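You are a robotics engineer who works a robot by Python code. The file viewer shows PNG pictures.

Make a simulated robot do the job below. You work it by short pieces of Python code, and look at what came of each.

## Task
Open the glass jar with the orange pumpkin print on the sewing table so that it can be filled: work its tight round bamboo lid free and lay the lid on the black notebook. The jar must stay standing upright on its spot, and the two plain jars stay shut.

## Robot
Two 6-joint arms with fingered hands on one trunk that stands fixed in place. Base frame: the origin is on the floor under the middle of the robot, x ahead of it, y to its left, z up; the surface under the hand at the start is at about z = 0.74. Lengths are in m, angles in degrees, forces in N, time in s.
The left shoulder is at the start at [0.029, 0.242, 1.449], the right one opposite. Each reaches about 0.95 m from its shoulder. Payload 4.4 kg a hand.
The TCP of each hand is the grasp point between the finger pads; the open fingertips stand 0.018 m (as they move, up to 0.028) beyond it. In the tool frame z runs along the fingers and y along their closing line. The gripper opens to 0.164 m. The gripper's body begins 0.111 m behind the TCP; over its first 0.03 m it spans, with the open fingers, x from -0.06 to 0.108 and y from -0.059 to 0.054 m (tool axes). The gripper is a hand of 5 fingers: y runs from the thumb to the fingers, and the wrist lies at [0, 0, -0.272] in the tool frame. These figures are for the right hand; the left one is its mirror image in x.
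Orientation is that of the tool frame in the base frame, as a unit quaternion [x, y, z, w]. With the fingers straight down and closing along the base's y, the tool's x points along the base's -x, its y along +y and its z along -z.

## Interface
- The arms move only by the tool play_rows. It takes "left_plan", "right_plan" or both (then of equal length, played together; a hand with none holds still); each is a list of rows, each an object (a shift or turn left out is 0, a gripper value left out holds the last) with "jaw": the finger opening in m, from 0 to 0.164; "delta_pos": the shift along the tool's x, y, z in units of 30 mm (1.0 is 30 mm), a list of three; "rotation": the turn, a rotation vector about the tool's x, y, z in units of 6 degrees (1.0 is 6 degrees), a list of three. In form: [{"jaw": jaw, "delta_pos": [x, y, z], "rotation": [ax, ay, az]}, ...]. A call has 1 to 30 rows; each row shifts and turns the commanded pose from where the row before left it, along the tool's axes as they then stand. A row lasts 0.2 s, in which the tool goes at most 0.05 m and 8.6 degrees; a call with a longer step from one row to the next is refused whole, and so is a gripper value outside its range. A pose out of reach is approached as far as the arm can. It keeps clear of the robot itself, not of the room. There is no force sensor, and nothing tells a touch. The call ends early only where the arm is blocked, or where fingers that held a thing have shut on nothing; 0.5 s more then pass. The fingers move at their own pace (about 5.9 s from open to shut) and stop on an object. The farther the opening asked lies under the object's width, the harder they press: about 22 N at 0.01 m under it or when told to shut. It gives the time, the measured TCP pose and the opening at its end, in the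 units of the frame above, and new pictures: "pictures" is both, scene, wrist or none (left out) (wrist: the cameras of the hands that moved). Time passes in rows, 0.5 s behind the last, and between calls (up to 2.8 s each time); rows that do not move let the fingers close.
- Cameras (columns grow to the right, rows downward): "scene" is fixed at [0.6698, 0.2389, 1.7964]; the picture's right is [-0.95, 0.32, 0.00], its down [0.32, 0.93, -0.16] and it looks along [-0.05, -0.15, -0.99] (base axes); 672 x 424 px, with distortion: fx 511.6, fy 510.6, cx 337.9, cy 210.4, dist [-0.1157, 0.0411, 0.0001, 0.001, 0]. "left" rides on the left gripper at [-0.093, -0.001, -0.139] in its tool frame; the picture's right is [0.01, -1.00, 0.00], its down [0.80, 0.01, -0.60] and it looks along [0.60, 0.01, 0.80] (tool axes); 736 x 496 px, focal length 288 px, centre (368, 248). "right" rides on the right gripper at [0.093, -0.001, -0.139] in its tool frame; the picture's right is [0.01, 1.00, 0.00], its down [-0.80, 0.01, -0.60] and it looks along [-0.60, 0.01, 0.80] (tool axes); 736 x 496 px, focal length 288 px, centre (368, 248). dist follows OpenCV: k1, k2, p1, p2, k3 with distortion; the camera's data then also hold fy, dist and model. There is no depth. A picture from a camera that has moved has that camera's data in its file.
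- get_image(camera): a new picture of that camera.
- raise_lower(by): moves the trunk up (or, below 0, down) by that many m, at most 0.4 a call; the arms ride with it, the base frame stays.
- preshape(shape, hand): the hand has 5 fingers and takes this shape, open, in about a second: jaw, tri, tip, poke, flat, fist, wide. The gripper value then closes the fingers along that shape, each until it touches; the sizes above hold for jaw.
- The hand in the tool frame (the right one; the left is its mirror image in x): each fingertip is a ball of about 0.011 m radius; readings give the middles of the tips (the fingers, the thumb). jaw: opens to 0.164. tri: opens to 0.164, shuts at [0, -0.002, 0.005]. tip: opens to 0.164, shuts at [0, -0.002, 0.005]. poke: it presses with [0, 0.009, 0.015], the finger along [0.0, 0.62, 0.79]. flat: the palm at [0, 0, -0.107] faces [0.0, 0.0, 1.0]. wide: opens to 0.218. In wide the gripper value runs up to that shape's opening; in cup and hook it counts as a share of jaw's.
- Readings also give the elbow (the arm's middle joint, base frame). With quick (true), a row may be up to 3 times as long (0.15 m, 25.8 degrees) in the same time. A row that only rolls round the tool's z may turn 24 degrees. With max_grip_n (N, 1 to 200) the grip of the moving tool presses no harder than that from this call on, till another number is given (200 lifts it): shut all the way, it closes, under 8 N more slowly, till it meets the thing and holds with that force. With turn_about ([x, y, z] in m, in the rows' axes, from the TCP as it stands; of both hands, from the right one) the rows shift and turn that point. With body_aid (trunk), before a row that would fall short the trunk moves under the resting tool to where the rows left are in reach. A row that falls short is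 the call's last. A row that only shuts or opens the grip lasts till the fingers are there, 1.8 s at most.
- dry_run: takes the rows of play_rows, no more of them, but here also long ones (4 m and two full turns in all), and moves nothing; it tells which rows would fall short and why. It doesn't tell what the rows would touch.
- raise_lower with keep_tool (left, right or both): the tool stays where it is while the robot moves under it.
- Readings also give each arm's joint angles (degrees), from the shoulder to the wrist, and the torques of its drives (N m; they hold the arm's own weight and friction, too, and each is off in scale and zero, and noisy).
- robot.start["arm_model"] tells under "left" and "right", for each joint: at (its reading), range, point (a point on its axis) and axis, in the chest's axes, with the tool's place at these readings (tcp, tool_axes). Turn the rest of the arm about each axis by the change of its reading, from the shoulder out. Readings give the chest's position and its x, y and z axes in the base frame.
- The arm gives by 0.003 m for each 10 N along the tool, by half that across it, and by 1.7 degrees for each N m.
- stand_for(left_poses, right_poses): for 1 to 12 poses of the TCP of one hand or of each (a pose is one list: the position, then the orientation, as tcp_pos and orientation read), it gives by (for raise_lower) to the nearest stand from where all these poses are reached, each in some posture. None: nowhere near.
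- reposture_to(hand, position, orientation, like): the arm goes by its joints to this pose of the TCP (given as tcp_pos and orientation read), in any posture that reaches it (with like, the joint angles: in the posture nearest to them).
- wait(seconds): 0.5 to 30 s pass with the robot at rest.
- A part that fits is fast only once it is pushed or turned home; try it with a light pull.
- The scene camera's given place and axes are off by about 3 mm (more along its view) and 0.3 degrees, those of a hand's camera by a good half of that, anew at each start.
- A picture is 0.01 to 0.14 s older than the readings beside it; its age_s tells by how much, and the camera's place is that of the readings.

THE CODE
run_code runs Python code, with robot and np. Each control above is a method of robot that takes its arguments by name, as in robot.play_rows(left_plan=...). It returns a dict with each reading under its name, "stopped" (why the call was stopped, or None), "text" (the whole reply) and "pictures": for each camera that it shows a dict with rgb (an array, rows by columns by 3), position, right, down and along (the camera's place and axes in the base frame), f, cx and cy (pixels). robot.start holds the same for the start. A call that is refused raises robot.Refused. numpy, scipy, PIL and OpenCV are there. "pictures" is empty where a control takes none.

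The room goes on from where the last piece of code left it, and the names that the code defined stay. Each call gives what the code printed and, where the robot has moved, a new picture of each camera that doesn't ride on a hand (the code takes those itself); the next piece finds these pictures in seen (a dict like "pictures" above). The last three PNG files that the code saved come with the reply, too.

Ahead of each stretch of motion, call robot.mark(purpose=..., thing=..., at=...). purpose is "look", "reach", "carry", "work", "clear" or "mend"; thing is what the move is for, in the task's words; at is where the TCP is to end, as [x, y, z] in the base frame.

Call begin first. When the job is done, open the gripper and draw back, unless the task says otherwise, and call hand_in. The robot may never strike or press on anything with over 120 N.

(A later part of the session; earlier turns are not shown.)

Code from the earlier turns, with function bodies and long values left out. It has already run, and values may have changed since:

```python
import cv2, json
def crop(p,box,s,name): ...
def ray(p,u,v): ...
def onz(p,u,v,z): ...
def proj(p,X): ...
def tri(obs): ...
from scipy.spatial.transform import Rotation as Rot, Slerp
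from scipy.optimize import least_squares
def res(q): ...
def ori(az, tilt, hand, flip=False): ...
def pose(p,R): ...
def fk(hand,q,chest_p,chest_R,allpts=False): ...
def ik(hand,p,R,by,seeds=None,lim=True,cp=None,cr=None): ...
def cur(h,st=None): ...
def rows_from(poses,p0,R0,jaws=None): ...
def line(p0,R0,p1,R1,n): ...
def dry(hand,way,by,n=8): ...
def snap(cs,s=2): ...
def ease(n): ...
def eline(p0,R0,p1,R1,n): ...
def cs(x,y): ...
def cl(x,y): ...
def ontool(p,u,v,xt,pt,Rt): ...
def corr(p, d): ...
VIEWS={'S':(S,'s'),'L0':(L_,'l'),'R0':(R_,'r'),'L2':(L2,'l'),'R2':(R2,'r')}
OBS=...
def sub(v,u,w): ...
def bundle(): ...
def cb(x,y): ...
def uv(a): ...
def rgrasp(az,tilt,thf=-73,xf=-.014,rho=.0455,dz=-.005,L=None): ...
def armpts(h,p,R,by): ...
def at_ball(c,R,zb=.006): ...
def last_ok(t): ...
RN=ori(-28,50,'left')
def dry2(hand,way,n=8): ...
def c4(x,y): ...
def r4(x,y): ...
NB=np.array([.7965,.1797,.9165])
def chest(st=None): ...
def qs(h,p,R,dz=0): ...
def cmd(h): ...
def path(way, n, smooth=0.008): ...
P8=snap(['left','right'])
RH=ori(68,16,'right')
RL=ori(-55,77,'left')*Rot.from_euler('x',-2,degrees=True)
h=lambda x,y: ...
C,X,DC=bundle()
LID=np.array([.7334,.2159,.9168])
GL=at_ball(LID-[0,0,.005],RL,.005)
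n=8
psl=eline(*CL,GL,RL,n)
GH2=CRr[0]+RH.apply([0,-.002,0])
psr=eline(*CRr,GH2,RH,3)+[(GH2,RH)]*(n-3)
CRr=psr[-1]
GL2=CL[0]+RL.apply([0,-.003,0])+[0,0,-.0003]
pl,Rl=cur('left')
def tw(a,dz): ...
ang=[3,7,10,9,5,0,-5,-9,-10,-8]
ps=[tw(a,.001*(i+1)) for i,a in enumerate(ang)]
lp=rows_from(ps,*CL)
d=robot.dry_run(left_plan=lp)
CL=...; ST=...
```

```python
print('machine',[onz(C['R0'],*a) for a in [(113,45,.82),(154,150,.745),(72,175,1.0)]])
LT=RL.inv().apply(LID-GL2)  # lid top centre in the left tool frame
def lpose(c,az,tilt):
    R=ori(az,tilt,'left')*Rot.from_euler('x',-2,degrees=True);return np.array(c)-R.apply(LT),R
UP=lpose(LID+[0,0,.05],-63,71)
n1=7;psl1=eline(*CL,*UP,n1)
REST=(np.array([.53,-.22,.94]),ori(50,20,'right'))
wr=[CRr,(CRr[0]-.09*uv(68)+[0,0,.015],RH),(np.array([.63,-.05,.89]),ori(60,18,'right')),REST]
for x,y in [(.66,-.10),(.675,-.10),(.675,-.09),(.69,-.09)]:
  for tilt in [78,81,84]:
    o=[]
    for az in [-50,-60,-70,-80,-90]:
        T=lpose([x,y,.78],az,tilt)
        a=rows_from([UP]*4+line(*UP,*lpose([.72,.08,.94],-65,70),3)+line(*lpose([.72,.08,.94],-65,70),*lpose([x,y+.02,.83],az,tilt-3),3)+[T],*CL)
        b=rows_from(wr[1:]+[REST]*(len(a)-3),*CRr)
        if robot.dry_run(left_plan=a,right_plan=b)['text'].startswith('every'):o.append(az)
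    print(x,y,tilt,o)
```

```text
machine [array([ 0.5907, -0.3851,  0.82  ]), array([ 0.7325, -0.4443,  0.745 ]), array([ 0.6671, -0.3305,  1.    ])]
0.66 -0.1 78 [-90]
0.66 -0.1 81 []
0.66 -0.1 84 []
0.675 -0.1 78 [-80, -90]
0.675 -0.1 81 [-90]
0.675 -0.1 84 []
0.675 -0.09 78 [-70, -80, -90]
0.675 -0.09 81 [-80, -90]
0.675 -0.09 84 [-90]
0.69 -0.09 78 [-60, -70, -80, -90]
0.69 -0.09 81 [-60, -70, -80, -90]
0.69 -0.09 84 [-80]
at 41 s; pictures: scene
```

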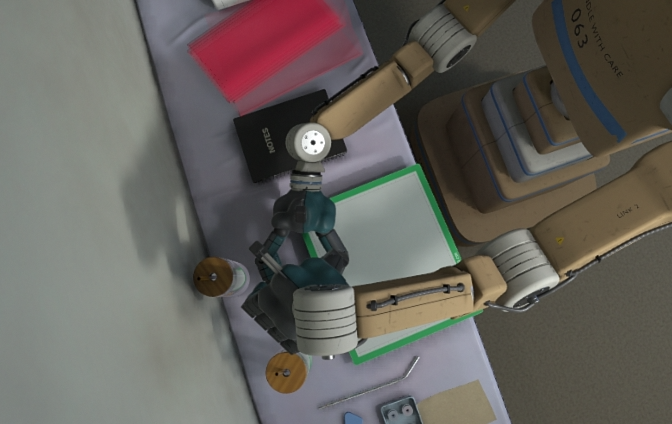

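```python
REST=(np.array([.50,-.20,.94]),ori(50,20,'right'))
wr=[CRr,(CRr[0]-.09*uv(68)+[0,0,.012],RH),(np.array([.63,-.04,.885]),ori(60,18,'right')),REST]
BOOK=.7527
T0=lpose([.69,-.09,0],-75,81);tips=T0[0]+T0[1].apply(ST['left_fingertips']);print(tips)
zt=BOOK+.0145-tips[:,2].min();print('lid top at release',zt)
PUT=lpose([.69,-.09,zt],-75,81);OVER=lpose([.69,-.088,zt+.02],-75,80)
psl=eline(*CL,*UP,7);psr=[CRr]*7
a1=rows_from(psl,*CL);b1=rows_from(psr,*CRr,[.10]*7)
psl2=[UP]*3+path([UP,lpose([.727,.10,.962],-66,70),lpose([.705,-.04,.87],-72,75),OVER],21,.02)
psr2=path(wr,17,.02)+[REST]*7
a2=rows_from(psl2,*UP);b2=rows_from(psr2,*CRr)
print([round(float(np.linalg.norm(l[0]-r[0])),2) for l,r in zip(psl2,psr2)])
d=robot.dry_run(left_plan=rows_from([psl[2],psl[4],UP],*CL)+a2,right_plan=b1[:3]+b2);print(d['text'])
if d['text'].startswith('every'):
    robot.mark(purpose='carry',thing='bamboo lid of the pumpkin jar',at=PUT[0].tolist())
    ST=robot.play_rows(left_plan=a1,right_plan=b1);CL=UP;print(ST['stopped'],ST['right_gripper_width'],ST['left_gripper_width'])
    if not ST['stopped'] and ST['right_gripper_width']>.088:
        ST=robot.play_rows(left_plan=a2,right_plan=b2);print(ST['text']);CL=psl2[-1];CRr=REST
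    P13=snap(['left','right'])
```

```text
[[ 0.7406 -0.1202  0.0014]
 [ 0.7328 -0.0926 -0.0036]
 [ 0.7251 -0.066  -0.0079]
 [ 0.7192 -0.0376 -0.0128]
 [ 0.646  -0.101  -0.005 ]]
lid top at release 0.7799949007276133
[0.15, 0.15, 0.15, 0.16, 0.17, 0.18, 0.19, 0.2, 0.21, 0.22, 0.23, 0.24, 0.26, 0.28, 0.28, 0.28, 0.28, 0.27, 0.26, 0.26, 0.26, 0.26, 0.26, 0.26]
every row is in reach
left fingertips at the last pose, as now bent (base frame): [[0.74, -0.118, 0.802], [0.732, -0.09, 0.797], [0.725, -0.064, 0.792], [0.718, -0.036, 0.787], [0.646, -0.099, 0.795]]
right fingertips at the last pose, as now bent (base frame): [[0.545, -0.21, 0.978], [0.539, -0.217, 0.95], [0.533, -0.224, 0.924], [0.527, -0.232, 0.897], [0.466, -0.167, 0.938]]
None 0.1001 0.0601
time_s: 47.7
left_tcp_pos: [0.6881, -0.088, 0.8001]
left_orientation: [0.606, 0.79, -0.038, 0.082]
left_gripper_width: 0.0601
left_shape: jaw
left_fingertips: [[-0.0431, 0.0425, 0.0065], [-0.0141, 0.0421, 0.0069], [0.014, 0.0416, 0.0068], [0.0433, 0.0432, 0.0072], [0.0003, -0.0438, 0.0031]]
left_joint angles: [76.3, -8.4, 0.0, 38.9, 14.1, -96.2, 44.1]
left_joint torques: [27.94, 3.74, 0.19, 9.75, 0.06, 0.33, -0.01]
left_elbow: [0.3699, 0.1046, 1.0165]
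right_tcp_pos: [0.4994, -0.2019, 0.9392]
right_orientation: [0.741, 0.346, 0.521, -0.243]
right_gripper_width: 0.1004
right_shape: jaw
right_fingertips: [[0.0433, 0.0609, 0.0074], [0.0138, 0.0612, 0.0069], [-0.014, 0.0619, 0.0072], [-0.0438, 0.0609, 0.0062], [0.0001, -0.0635, 0.0026]]
right_joint angles: [-0.6, 69.8, 0.0, 131.5, 91.7, -31.3, 68.5]
right_joint torques: [10.07, 10.31, -0.04, 5.6, 0.13, 2.88, -0.38]
right_elbow: [0.059, -0.5718, 0.9916]
left joints allow a turn about the tool's z of: [210.0, -120.0]
right joints allow a turn about the tool's z of: [100.0, -240.0]
trunk travel left (down, up): [-0.368, 0.373]
chest position: [0.0263, -0.004, 1.1152]
chest axes: [[0.9969, 0.0003, -0.0789], [0.0, 1.0, 0.0036], [0.0789, -0.0035, 0.9969]]
at 48 s; pictures: scene, left.png, right.png
```

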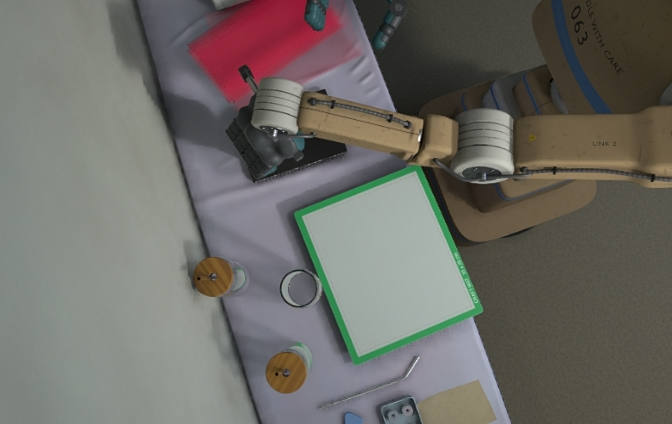

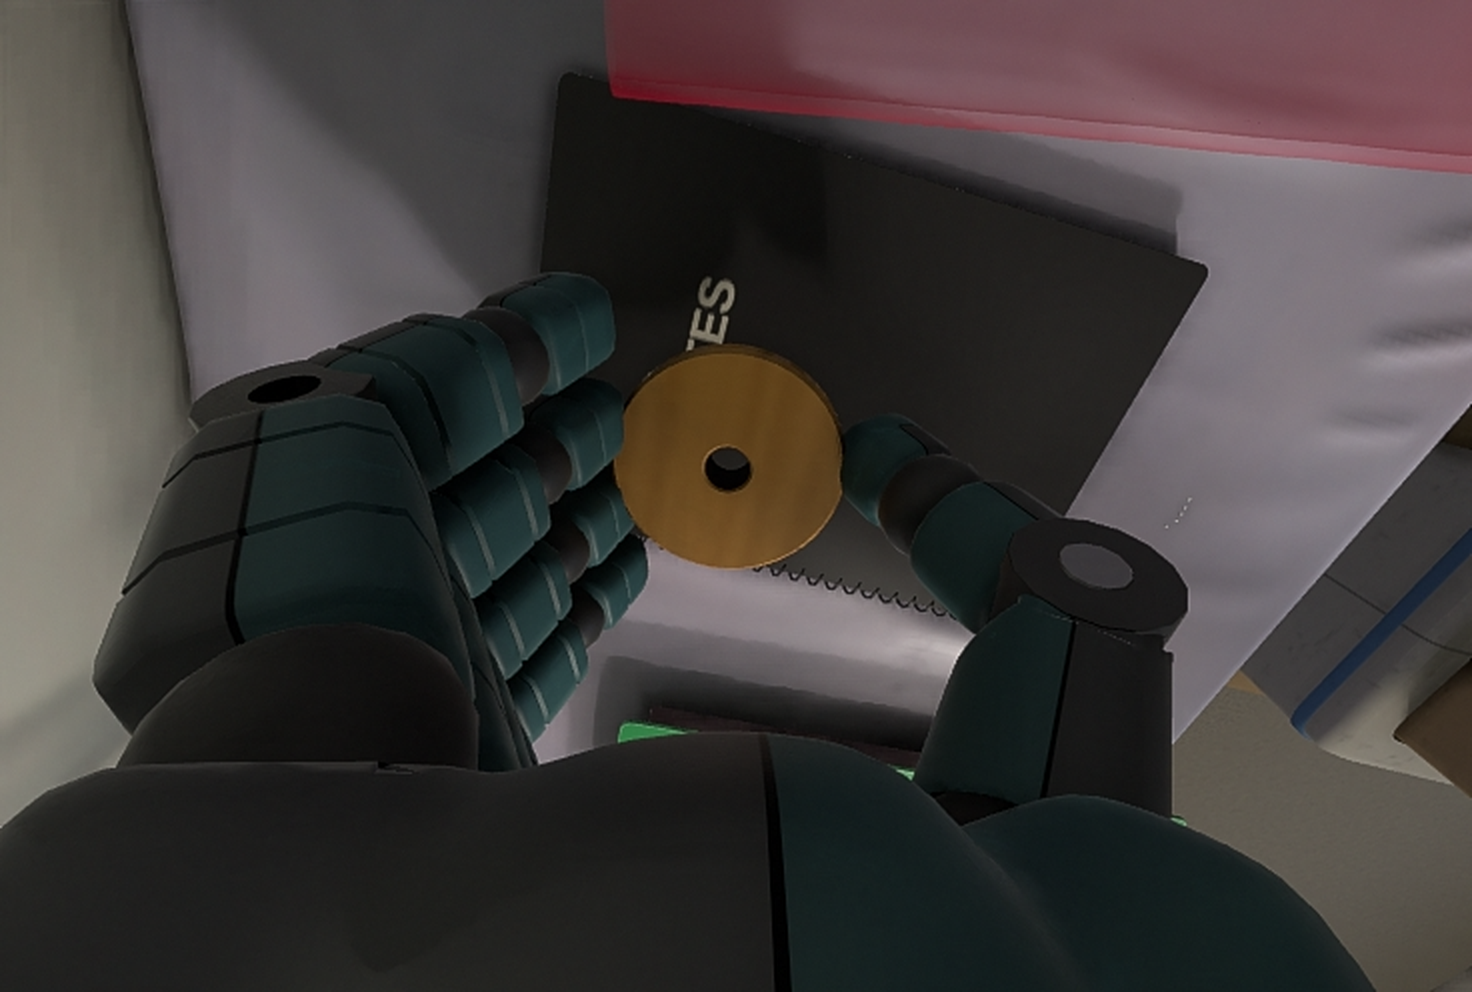

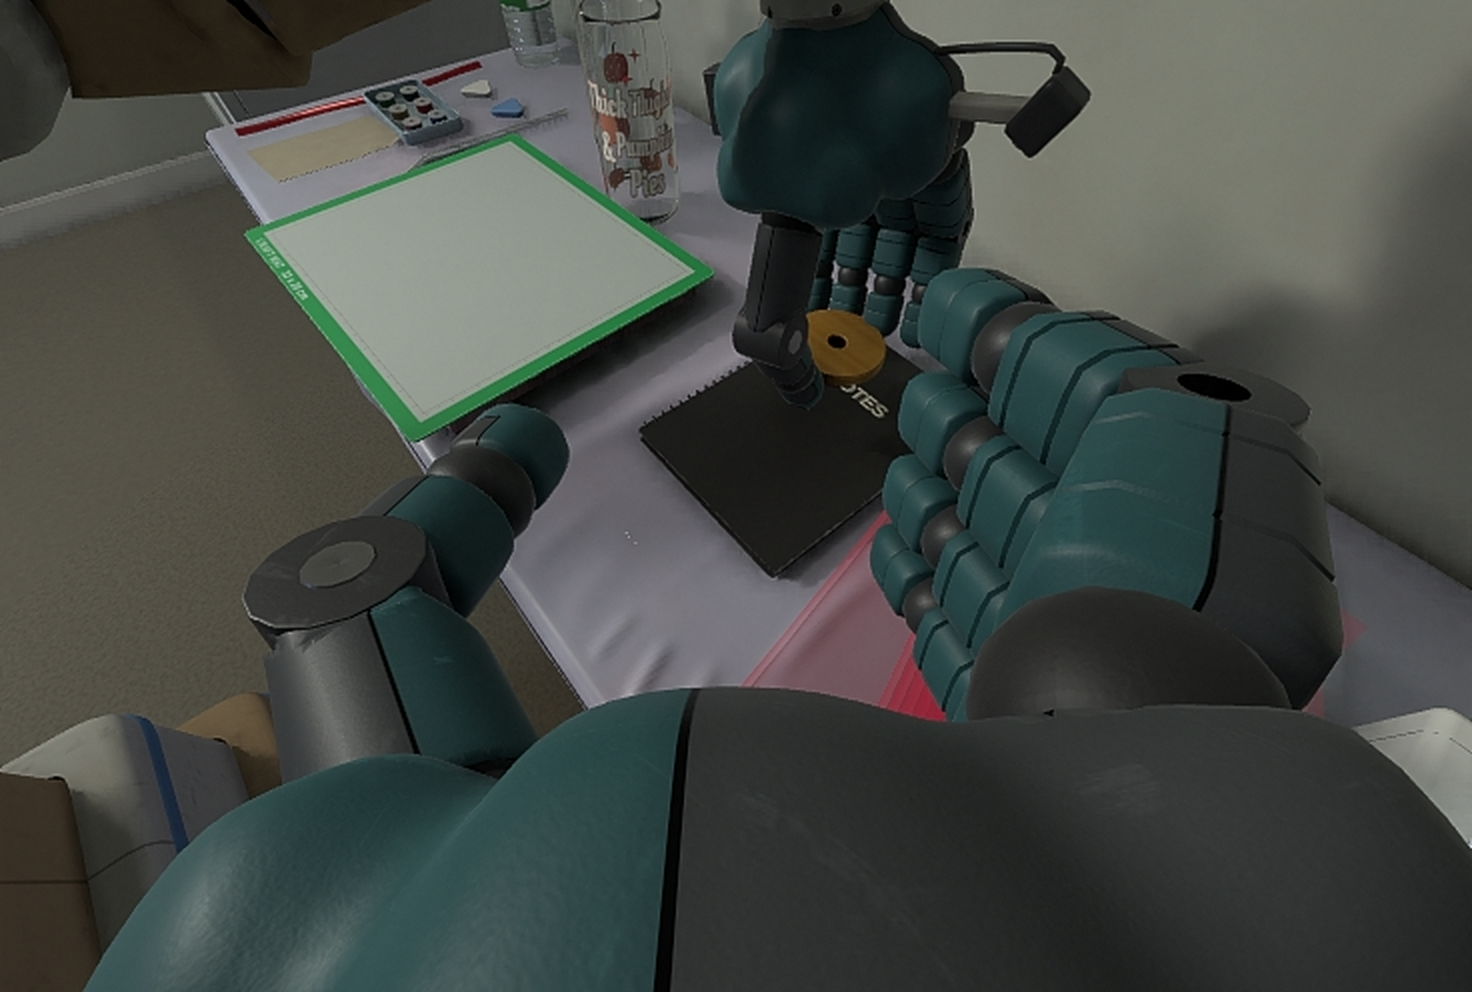

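```python
VIEWS['L13']=(P13['left'],'l');VIEWS['R13']=(P13['right'],'r')
OBS['b1']+=[sub('L13',281,36)];OBS['b2']+=[sub('L13',603.5,133),sub('R13',386,287)]
C,X,DC=bundle();print(X['b1'],X['b2'])
BOOK=(X['b1'][2]+X['b2'][2])/2
def lpose2(c,az,tilt,rl):
    R=ori(az,tilt,'left')*Rot.from_euler('x',rl,degrees=True);return np.array(c)-R.apply(LT),R
for az,tilt in [(-80,84),(-80,83),(-78,82),(-75,81)]:
    T0=lpose2([.688,-.088,0],az,tilt,-4.5);tips=T0[0]+T0[1].apply(ST['left_fingertips'])
    zt=BOOK+.0138-tips[:,2].min();PUT=lpose2([.688,-.088,zt],az,tilt,-4.5)
    lp=rows_from(eline(*CL,*PUT,6),*CL)
    d=robot.dry_run(left_plan=lp);print(az,tilt,zt,tips[:,2],d['text'])
    if d['text'].startswith('every'):break
if d['text'].startswith('every'):
    robot.mark(purpose='carry',thing='bamboo lid of the pumpkin jar',at=PUT[0].tolist())
    ST=robot.play_rows(left_plan=lp);CL=PUT;print(ST['stopped'],ST['left_tcp_pos'],PUT[0],ST['left_joint torques'])
    robot.mark(purpose='clear',thing='bamboo lid of the pumpkin jar',at=PUT[0].tolist())
    ST=robot.play_rows(left_plan=[{'jaw':.085}]);print(ST['text'])
    P14=snap(['left','right'])
```

```text
cost 20.000178887525507 cam [[ 0.0011  0.0011  0.0012 -0.0082  0.0017  0.0012]
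 [ 0.0002 -0.0003 -0.0002  0.0006  0.0001 -0.0002]
 [ 0.      0.0015 -0.0046 -0.0001  0.006   0.0005]]
[ 0.7635 -0.1765  0.7507] [ 0.556  -0.177   0.7493]
-80 84 0.7725389162710634 [ 0.001  -0.0025 -0.0054 -0.0087 -0.0069] every row is in reach
left fingertips at the last pose, as now bent (base frame): [[0.735, -0.122, 0.773], [0.73, -0.093, 0.77], [0.725, -0.066, 0.767], [0.721, -0.038, 0.764], [0.643, -0.095, 0.766]]
None [0.6859, -0.0894, 0.7765] [ 0.6862 -0.0872  0.7721] [26.39, 4.41, 0.16, 8.73, 0.04, 0.47, -0.04]
time_s: 51.0
left_tcp_pos: [0.6862, -0.0896, 0.7769]
left_orientation: [0.635, 0.769, -0.009, 0.066]
left_gripper_width: 0.0891
left_shape: jaw
left_fingertips: [[-0.0431, 0.0524, 0.0078], [-0.0141, 0.0532, 0.0079], [0.0142, 0.0531, 0.0077], [0.0431, 0.0527, 0.0067], [0.0006, -0.0621, 0.0028]]
left_joint angles: [77.1, -10.0, 0.0, 33.9, 10.2, -93.2, 39.9]
left_joint torques: [25.97, 3.61, 0.11, 8.18, 0.02, 0.04, -0.04]
left_elbow: [0.3668, 0.0961, 1.0239]
right_tcp_pos: [0.5013, -0.2005, 0.9393]
right_orientation: [0.741, 0.346, 0.521, -0.243]
right_gripper_width: 0.1004
right_shape: jaw
right_fingertips: [[0.0433, 0.0609, 0.0074], [0.0138, 0.0612, 0.0069], [-0.014, 0.0619, 0.0072], [-0.0438, 0.0609, 0.0062], [0.0001, -0.0635, 0.0026]]
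right_joint angles: [-0.3, 69.4, 0.0, 131.4, 91.4, -31.7, 68.6]
right_joint torques: [9.48, 10.69, -0.59, 5.63, -0.02, 2.95, -0.29]
right_elbow: [0.0583, -0.5736, 0.9892]
left joints allow a turn about the tool's z of: [210.0, -130.0]
trunk travel left (down, up): [-0.368, 0.373]
chest position: [0.026, -0.0039, 1.1153]
chest axes: [[0.9969, 0.0003, -0.0787], [0.0, 1.0, 0.0035], [0.0787, -0.0035, 0.9969]]
at 51 s; pictures: scene, left.png, right.png
```

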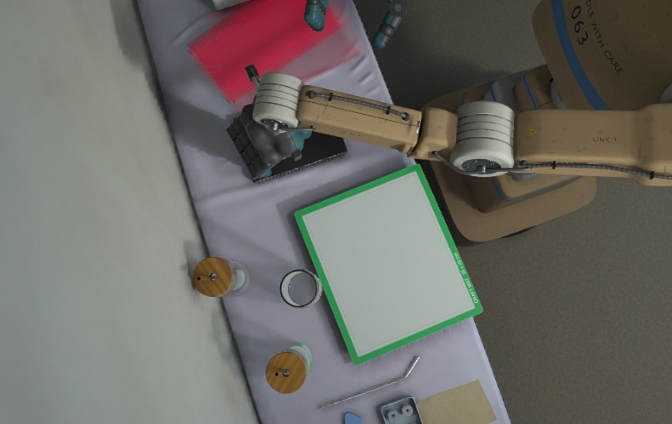

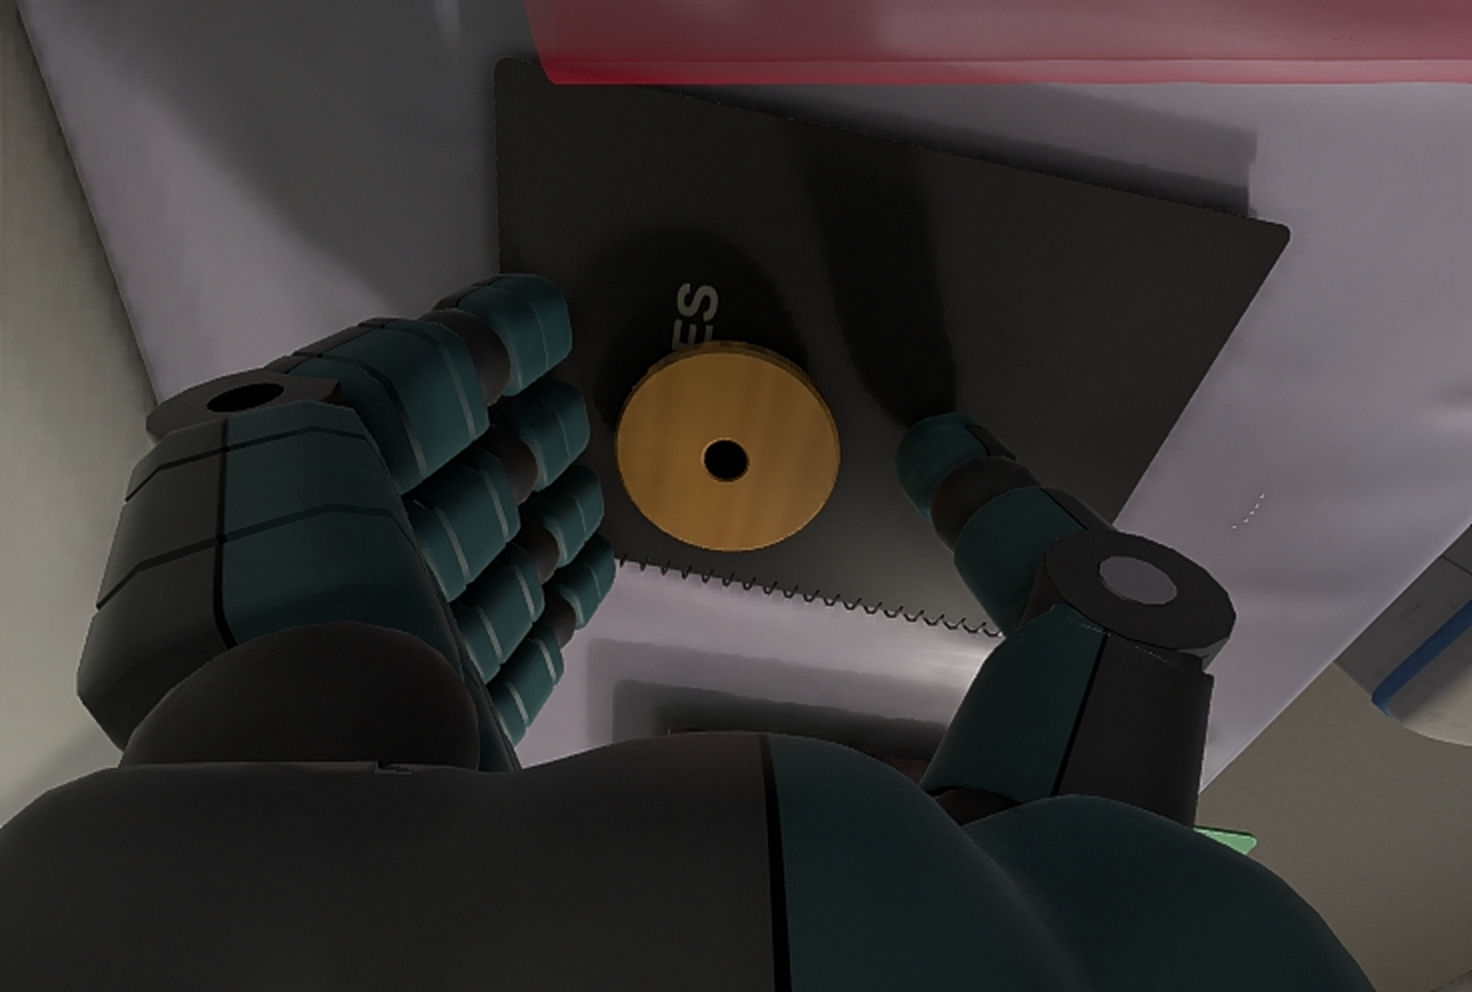

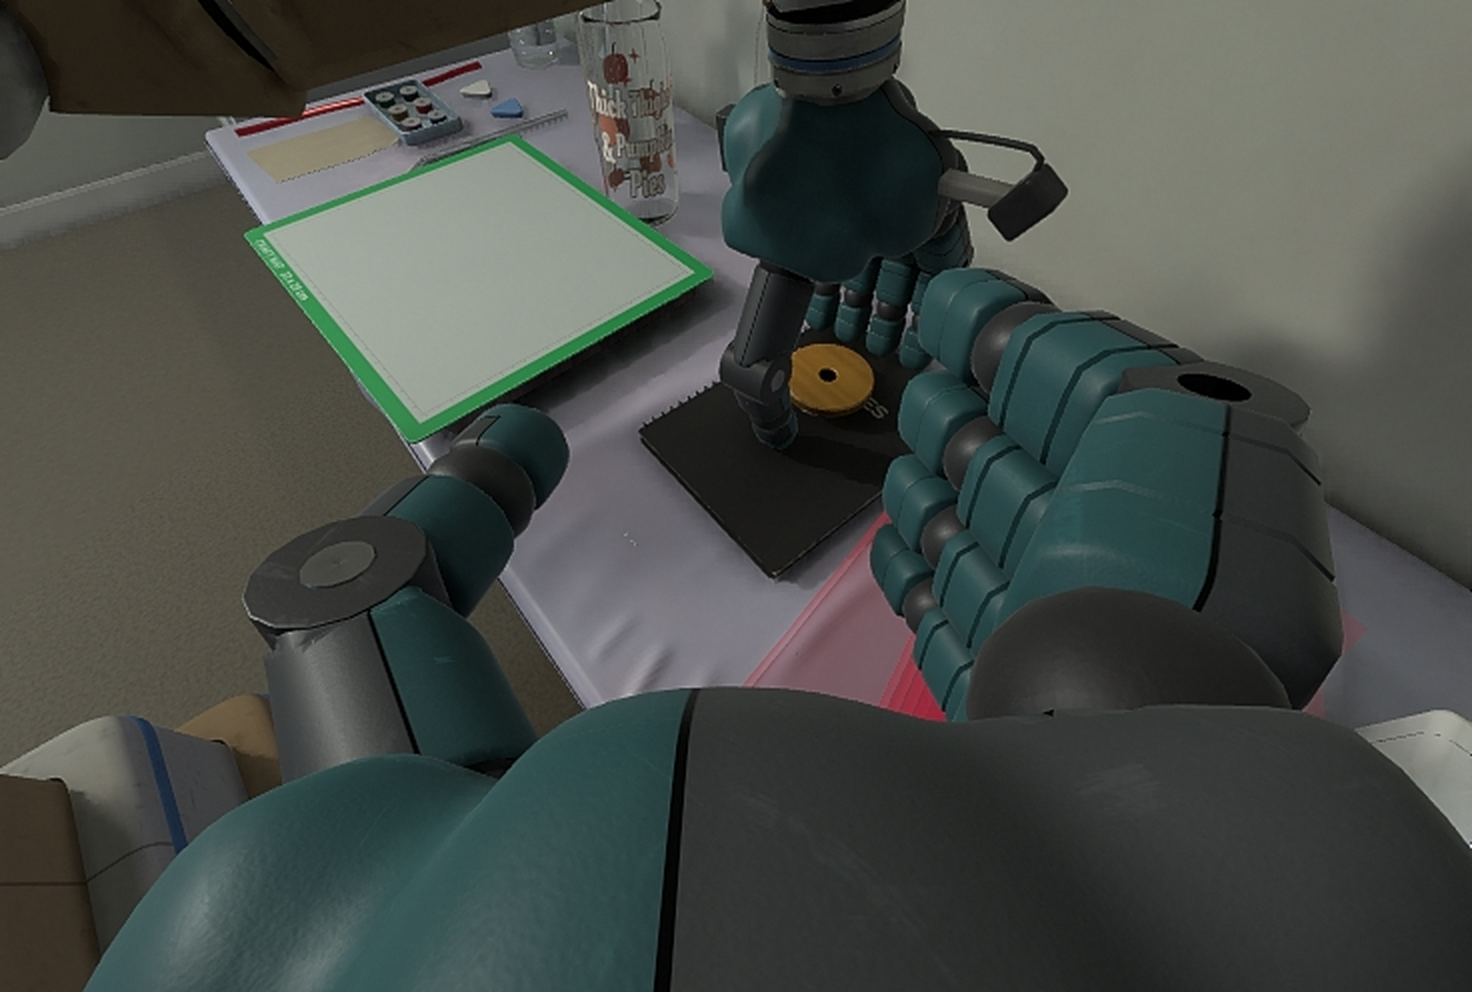

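```python
Sx=corr(seen['scene'],DC[0]);
def lidfit(p,guess,z):
    im=p['rgb'].astype(float);u,v=proj(p,guess)[0]
    m=((im[:,:,0]-im[:,:,2])>28).astype(np.uint8);yy,xx=np.mgrid[:m.shape[0],:m.shape[1]];m[np.hypot(xx-u,yy-v)>26]=0
    cnt=max(cv2.findContours(m,cv2.RETR_EXTERNAL,cv2.CHAIN_APPROX_NONE)[0],key=cv2.contourArea);(a,b),ax,_=cv2.fitEllipse(cv2.convexHull(cnt))
    return onz(p,a,b,z),ax
PJ,ax=lidfit(Sx,np.array([.794,.342,.9165]),.9155);print(PJ,ax,onz(corr(P8['left'],DC[1]),373,217,.9165),'third',lidfit(Sx,X['n2'],.9155))
G2=at_ball([PJ[0],PJ[1],.870],RN)
Rm=ori(-45,60,'left')
way=[CL,lpose([.69,-.082,.83],-76,79),(np.array([.69,.05,.96]),ori(-58,67,'left')),(np.array([.69,.22,.995]),ori(-40,56,'left')),(G2-RN.apply([0,0,.155]),RN),(G2-RN.apply([0,0,.08]),RN),(G2,RN)]
ps=path(way,30,.012);lp=rows_from(ps,*CL,[None]*4+[.098]*26)
# clearance of the fingertips from the jars and the straw along the way
Ft=np.array([[-.043,.06,.007],[-.014,.06,.007],[.014,.06,.007],[.043,.06,.007],[0,-.063,.004]])
def cyl(Q,c,r,top): 
    dr=np.linalg.norm(Q[:,:2]-c[:2],axis=1)-r;dz=Q[:,2]-top;return np.hypot(np.maximum(dr,0),np.maximum(dz,0)).min()
dense=path(way,200,.012);Q=np.concatenate([p+R.apply(Ft) for p,R in dense])
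print(cyl(Q,LID,.035,.909),cyl(Q,PJ,.035,.917),cyl(Q,PJ+[.006,-.006,0],.006,.97),cyl(Q,X['n2'],.035,.97),max(np.linalg.norm(r['delta_pos'])*.03 for r in lp))
d=robot.dry_run(left_plan=lp);print(d['text'])
if d['text'].startswith('every') and np.linalg.norm(PJ[:2]-[.794,.342])<.008 and min(cyl(Q,LID,.035,.909),cyl(Q,PJ,.035,.917),cyl(Q,PJ+[.006,-.006,0],.006,.97))>.022:
    robot.mark(purpose='reach',thing='plain jar that was set aside',at=G2.tolist())
    ST=robot.play_rows(left_plan=lp);CL=ps[-1];print(ST['text'])
    P15=snap(['left','right'])
```

```text
[0.7949 0.3429 0.9155] (40.57316207885742, 41.33203125) [0.7947 0.3421 0.9165] third (array([0.8643, 0.1504, 0.9155]), (39.24950408935547, 39.99976348876953))
0.03924945809487406 0.026500196232281427 0.05376304068639079 0.07141473638880404 0.033104795839233175
every row is in reach
left fingertips at the last pose, as now bent (base frame): [[0.847, 0.378, 0.896], [0.827, 0.388, 0.877], [0.808, 0.398, 0.859], [0.788, 0.408, 0.84], [0.762, 0.292, 0.872]]
time_s: 57.5
left_tcp_pos: [0.7886, 0.3488, 0.8729]
left_orientation: [0.225, 0.912, -0.084, 0.332]
left_gripper_width: 0.0984
left_shape: jaw
left_fingertips: [[-0.0431, 0.0603, 0.0073], [-0.0134, 0.0597, 0.0067], [0.0138, 0.0605, 0.0069], [0.0427, 0.0598, 0.0067], [-0.0007, -0.0634, 0.0043]]
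left_joint angles: [51.5, 38.2, 0.0, 66.3, 52.2, -79.6, 65.1]
left_joint torques: [25.2, 12.44, -0.34, 7.98, 0.49, 1.45, -0.1]
left_elbow: [0.3232, 0.4162, 0.967]
right_tcp_pos: [0.5004, -0.1997, 0.939]
right_orientation: [0.742, 0.346, 0.52, -0.243]
right_gripper_width: 0.1004
right_shape: jaw
right_fingertips: [[0.0433, 0.0609, 0.0074], [0.0138, 0.0612, 0.0069], [-0.014, 0.0619, 0.0072], [-0.0438, 0.0609, 0.0062], [0.0001, -0.0635, 0.0026]]
right_joint angles: [-0.6, 69.7, 0.0, 131.1, 92.3, -31.3, 67.8]
right_joint torques: [9.85, 10.19, -0.3, 5.47, 0.07, 2.83, -0.32]
right_elbow: [0.0598, -0.5728, 0.9903]
left joints allow a turn about the tool's z of: [230.0, -100.0]
trunk travel left (down, up): [-0.368, 0.373]
chest position: [0.0266, -0.0003, 1.116]
chest axes: [[0.9969, 0.0, -0.0787], [0.0, 1.0, 0.0003], [0.0787, -0.0003, 0.9969]]
at 58 s; pictures: scene, left.png, right.png
```

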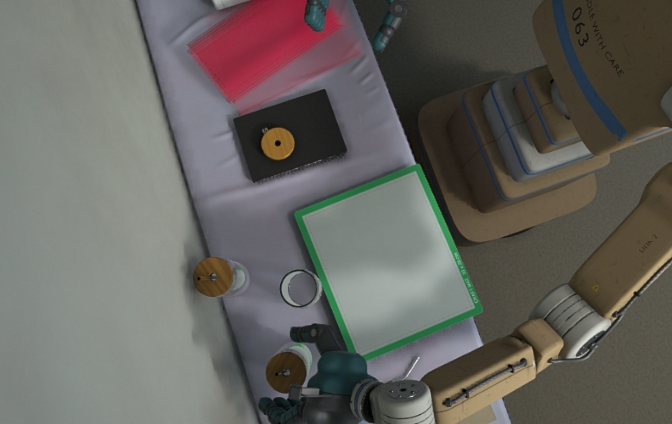

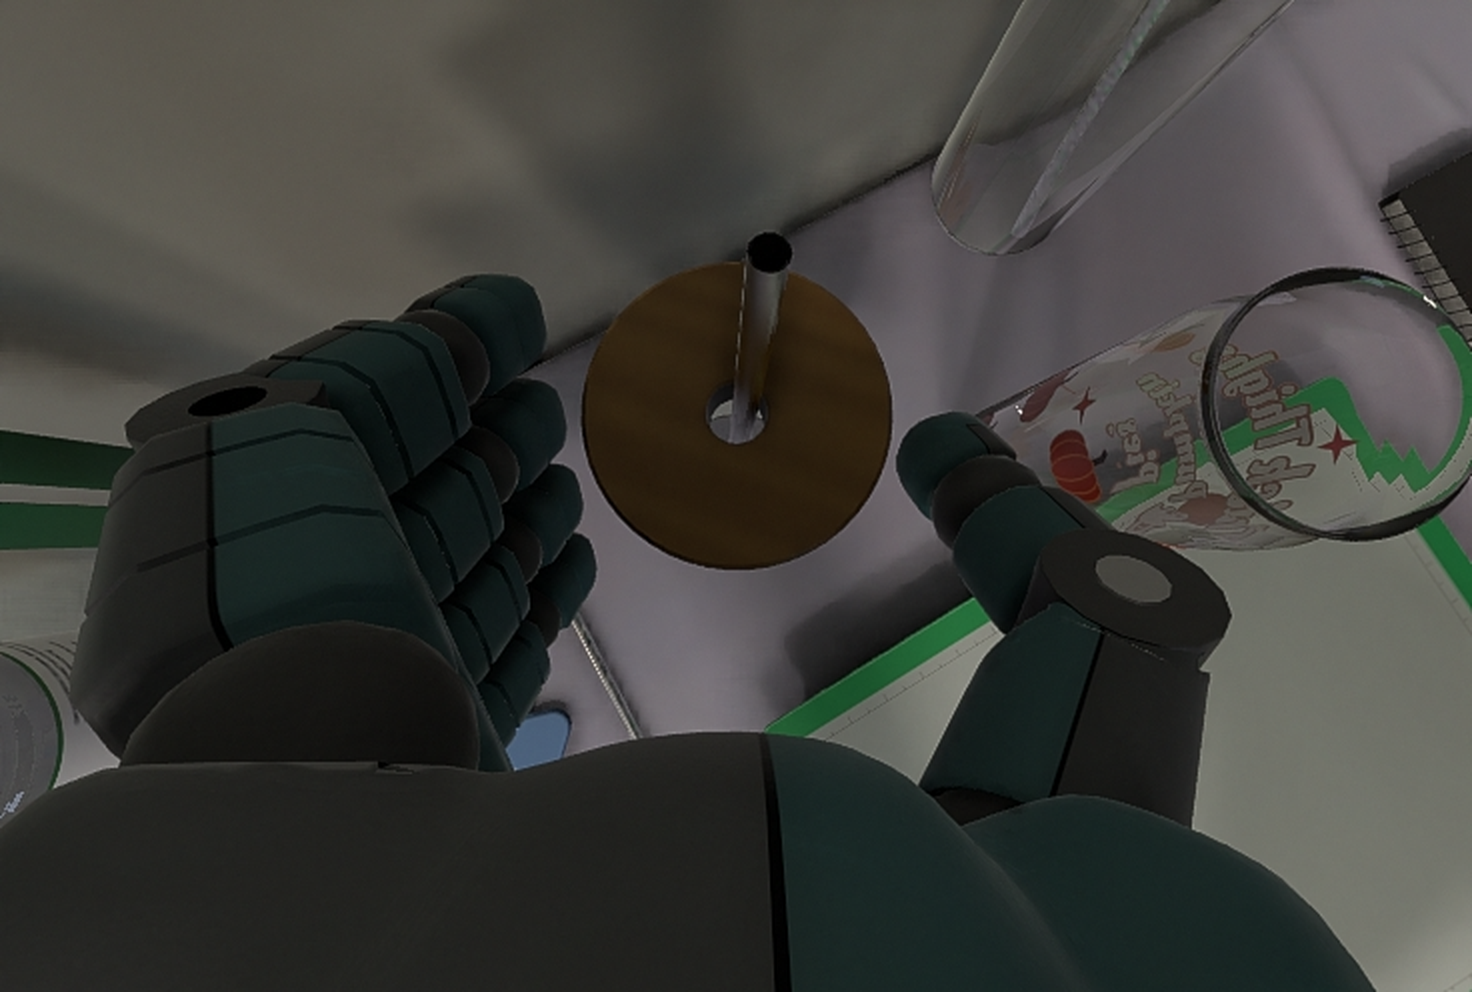

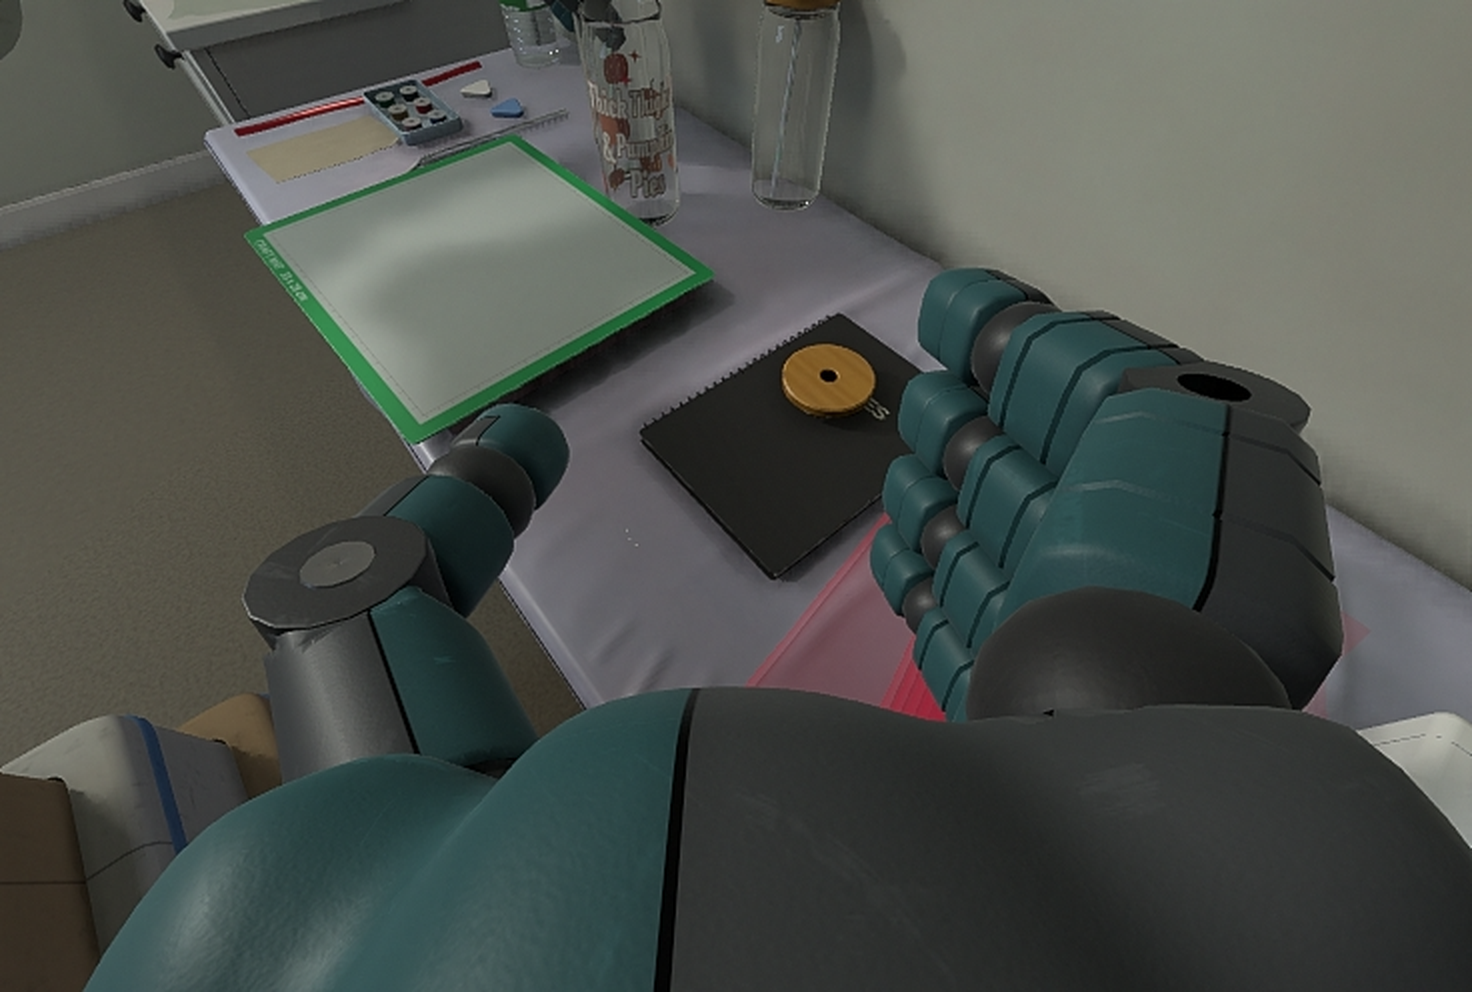

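```python
pl,Rl=cur('left');pc,_=cmd('left');print(pl,pc,onz(corr(P15['left'],DC[1]),368,206.5,.9165))
p0=(pl+pc)/2
lp=rows_from([((p0+G2)/2,RN),(G2,RN)],p0,RN,[.09,.085])+[{'jaw':.054},{'jaw':.054}]
ST=robot.play_rows(left_plan=lp,max_grip_n=16);CL=(G2,RN);print(ST['stopped'],ST['left_gripper_width'],ST['left_tcp_pos'],G2)
HOMEJ=NB+.016*uv(62)+.001*uv(-28);HOME=at_ball([HOMEJ[0],HOMEJ[1],.870],RN)
print(HOMEJ,np.linalg.norm((HOMEJ-LID)[:2]),np.linalg.norm((HOMEJ-X['n2'])[:2]))
if .058<ST['left_gripper_width']<.07:
    way=[CL,(G2+[0,0,.035],RN),(G2+[.012,-.05,.048],RN),(HOME+.028*uv(66)+[0,0,.048],RN)]
    ps=path(way,15,.01);lp=rows_from(ps,*CL)
    d=robot.dry_run(left_plan=lp);print(d['text'])
    if d['text'].startswith('every'):
        robot.mark(purpose='carry',thing='plain jar that was set aside',at=HOME.tolist())
        ST=robot.play_rows(left_plan=lp);CL=ps[-1];print(ST['text'],CL[0])
P16=snap(['left','right'])
```

```text
[0.7886 0.3488 0.8729] [0.7886 0.3481 0.8735] [0.7936 0.3424 0.9165]
None 0.0629 [0.7931, 0.3455, 0.8758] [0.7922 0.3461 0.8746]
[0.8049 0.1934 0.9165] 0.07496411284990957 0.07427726494800589
every row is in reach
left fingertips at the last pose, as now bent (base frame): [[0.867, 0.242, 0.946], [0.848, 0.252, 0.928], [0.829, 0.262, 0.909], [0.809, 0.272, 0.891], [0.795, 0.18, 0.922]]
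time_s: 64.1
left_tcp_pos: [0.8142, 0.222, 0.9238]
left_orientation: [0.225, 0.912, -0.084, 0.332]
left_gripper_width: 0.0629
left_shape: jaw
left_fingertips: [[-0.0426, 0.0417, 0.007], [-0.0142, 0.0418, 0.0064], [0.0141, 0.0423, 0.0074], [0.0429, 0.0433, 0.0075], [-0.0002, -0.0475, 0.0021]]
left_joint angles: [60.4, 26.4, 0.0, 68.1, 39.2, -85.1, 74.3]
left_joint torques: [29.48, 10.59, -0.35, 9.89, 0.51, 1.92, -0.14]
left_elbow: [0.3669, 0.335, 0.9796]
right_tcp_pos: [0.5008, -0.2005, 0.939]
right_orientation: [0.742, 0.346, 0.52, -0.243]
right_gripper_width: 0.1004
right_shape: jaw
right_fingertips: [[0.0433, 0.0609, 0.0074], [0.0138, 0.0612, 0.0069], [-0.014, 0.0619, 0.0072], [-0.0438, 0.0609, 0.0062], [0.0001, -0.0635, 0.0026]]
right_joint angles: [-0.6, 69.8, 0.0, 131.2, 92.3, -31.1, 67.9]
right_joint torques: [10.02, 10.37, -0.28, 5.48, 0.04, 2.83, -0.29]
right_elbow: [0.0563, -0.5732, 0.9903]
left joints allow a turn about the tool's z of: [240.0, -90.0]
trunk travel left (down, up): [-0.368, 0.373]
chest position: [0.0269, -0.0013, 1.1151]
chest axes: [[0.9968, 0.0001, -0.0793], [0.0, 1.0, 0.0011], [0.0793, -0.0011, 0.9968]] [0.8136 0.2221 0.9226]
at 64 s; pictures: scene, left.png, right.png
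```

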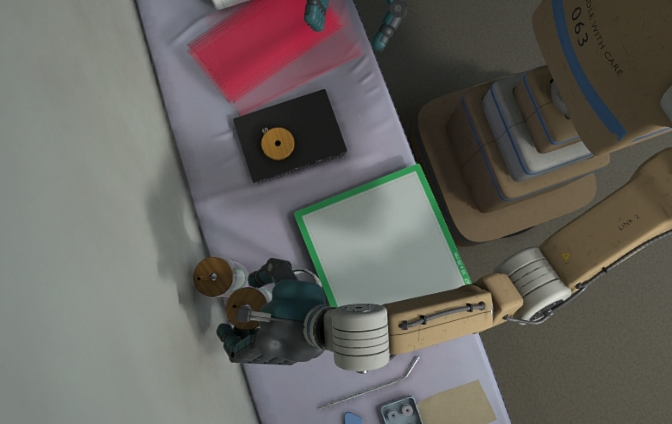

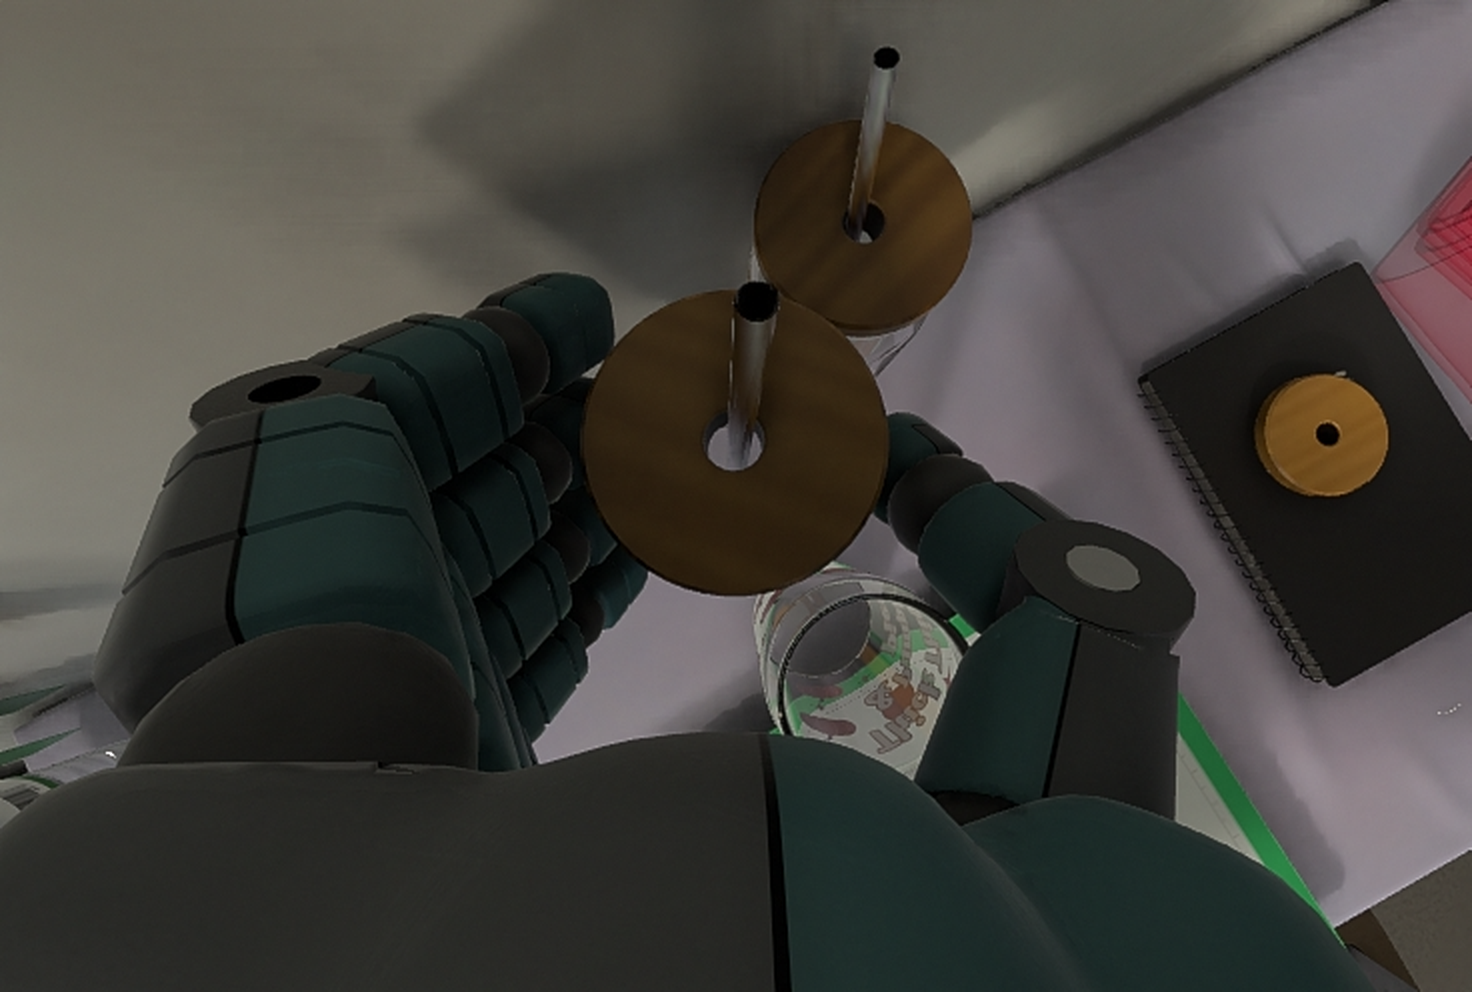

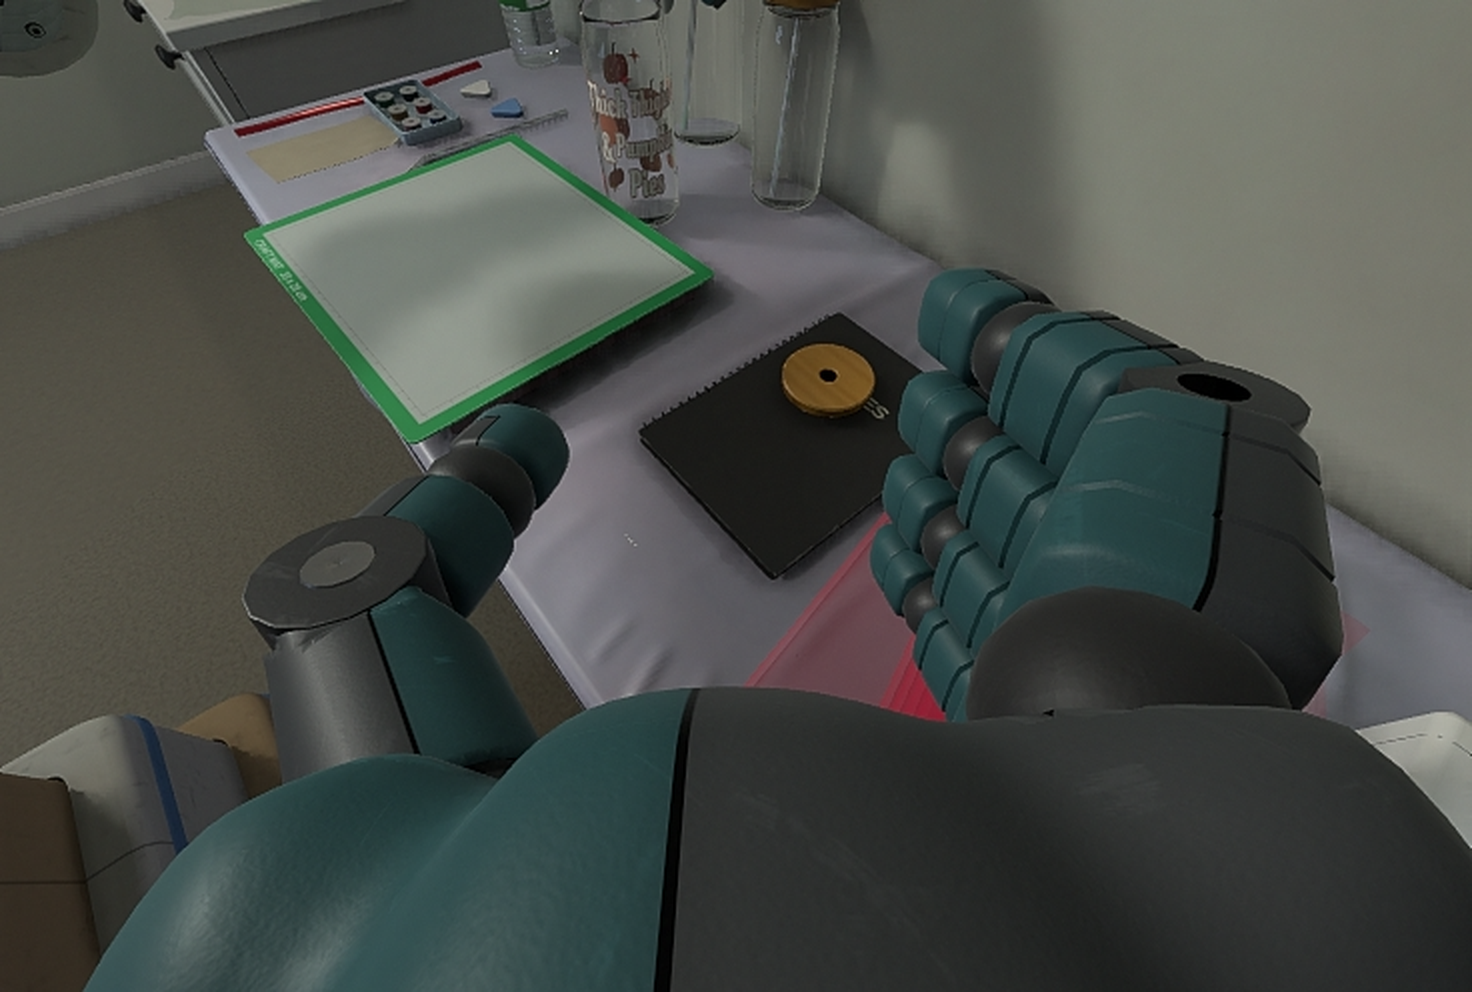

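```python
a=corr(P15['left'],DC[1]);b=corr(P16['left'],DC[1])
v0=onz(a,*h(770,251),.969)-onz(a,*h(737,413),.9168)
dz=.048
hole=onz(b,*h(735,439),.9168+dz);v1=onz(b,*h(757,301),.969+dz)-hole
print('dia',np.linalg.norm(onz(a,*h(582,415),.9158)-onz(a,*h(892,415),.9158)),np.linalg.norm(onz(b,*h(582,441),.9158+dz)-onz(b,*h(889,441),.9158+dz)))
lean=(v1-v0)/.052;print('lean',lean,'hole',hole,'third',onz(b,*h(864,221),.9168))
pk=onz(corr(seen['scene'],DC[0]),298.3,288.7,.909)
rim=[onz(a,*h(*q),.909) for q in [(1205,385),(1345,269),(1365,538),(1240,305),(1260,490),(1440,300)]]
f=least_squares(lambda x:[np.hypot(*(r[:2]-x[:2]))-x[2] for r in rim],[.733,.216,.03]);print('pumpkin rim',f.x)
sh=HOME-CL[0]
for nm,pt in [('top',hole+sh),('bottom',hole+sh-lean*.17)]: print(nm,pt,np.linalg.norm(pt[:2]-f.x[:2]),np.linalg.norm((pt-X['n2'])[:2]))
```

```text
dia 0.06712867831541712 0.06840067074322055
lean [ 0.0132  0.0171 -0.    ] hole [0.816  0.2185 0.9648] third [0.8643 0.1474 0.9168]
pumpkin rim [0.7321 0.2174 0.0314]
top [0.8046 0.1929 0.9168] 0.07657521353898465 0.07421927628716696
bottom [0.8024 0.19   0.9168] 0.07545381608706786 0.07443715036344419
at 64 s; pictures: none, as the robot has not moved
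```

```python
H=HOME-.0004*uv(-28)+[0,0,-.0008]
ps=path([CL,(H+[0,0,.036]+.004*uv(62),RN),(H+[0,0,.012],RN),(H+[0,0,.003],RN)],10,.006)+[(H+[0,0,.0015],RN),(H,RN)]
robot.mark(purpose='carry',thing='plain jar that was set aside',at=H.tolist())
ST=robot.play_rows(left_plan=rows_from(ps,*CL));CL=ps[-1];print(ST['stopped'],ST['left_tcp_pos'],H)
robot.mark(purpose='clear',thing='plain jar that was set aside',at=H.tolist())
ST=robot.play_rows(left_plan=[{'jaw':.094}]);print(ST['text'])
P17=snap(['left','right'])
```

```text
None [0.8037, 0.196, 0.8759] [0.8018 0.1967 0.8738]
time_s: 68.4
left_tcp_pos: [0.8025, 0.1956, 0.8772]
left_orientation: [0.224, 0.912, -0.087, 0.333]
left_gripper_width: 0.095
left_shape: jaw
left_fingertips: [[-0.0428, 0.0574, 0.0073], [-0.0136, 0.0577, 0.0071], [0.0139, 0.0578, 0.0069], [0.0429, 0.057, 0.0069], [0.0, -0.0626, 0.0033]]
left_joint angles: [55.2, 22.2, 0.0, 71.8, 35.7, -82.7, 75.3]
left_joint torques: [27.05, 8.37, -0.43, 8.86, 0.27, 1.44, -0.1]
left_elbow: [0.348, 0.3195, 0.9428]
right_tcp_pos: [0.5007, -0.2006, 0.9392]
right_orientation: [0.741, 0.346, 0.521, -0.243]
right_gripper_width: 0.1004
right_shape: jaw
right_fingertips: [[0.0433, 0.0609, 0.0074], [0.0138, 0.0612, 0.0069], [-0.014, 0.0619, 0.0072], [-0.0438, 0.0609, 0.0062], [0.0001, -0.0635, 0.0026]]
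right_joint angles: [-0.5, 69.7, 0.0, 131.2, 92.1, -31.3, 67.9]
right_joint torques: [9.69, 11.06, -0.3, 5.49, 0.03, 2.87, -0.28]
right_elbow: [0.0596, -0.5747, 0.9901]
left joints allow a turn about the tool's z of: [240.0, -90.0]
trunk travel left (down, up): [-0.368, 0.373]
chest position: [0.0264, -0.0016, 1.1151]
chest axes: [[0.9969, 0.0001, -0.0789], [0.0, 1.0, 0.0014], [0.0789, -0.0014, 0.9969]]
at 68 s; pictures: scene, left.png, right.png
```

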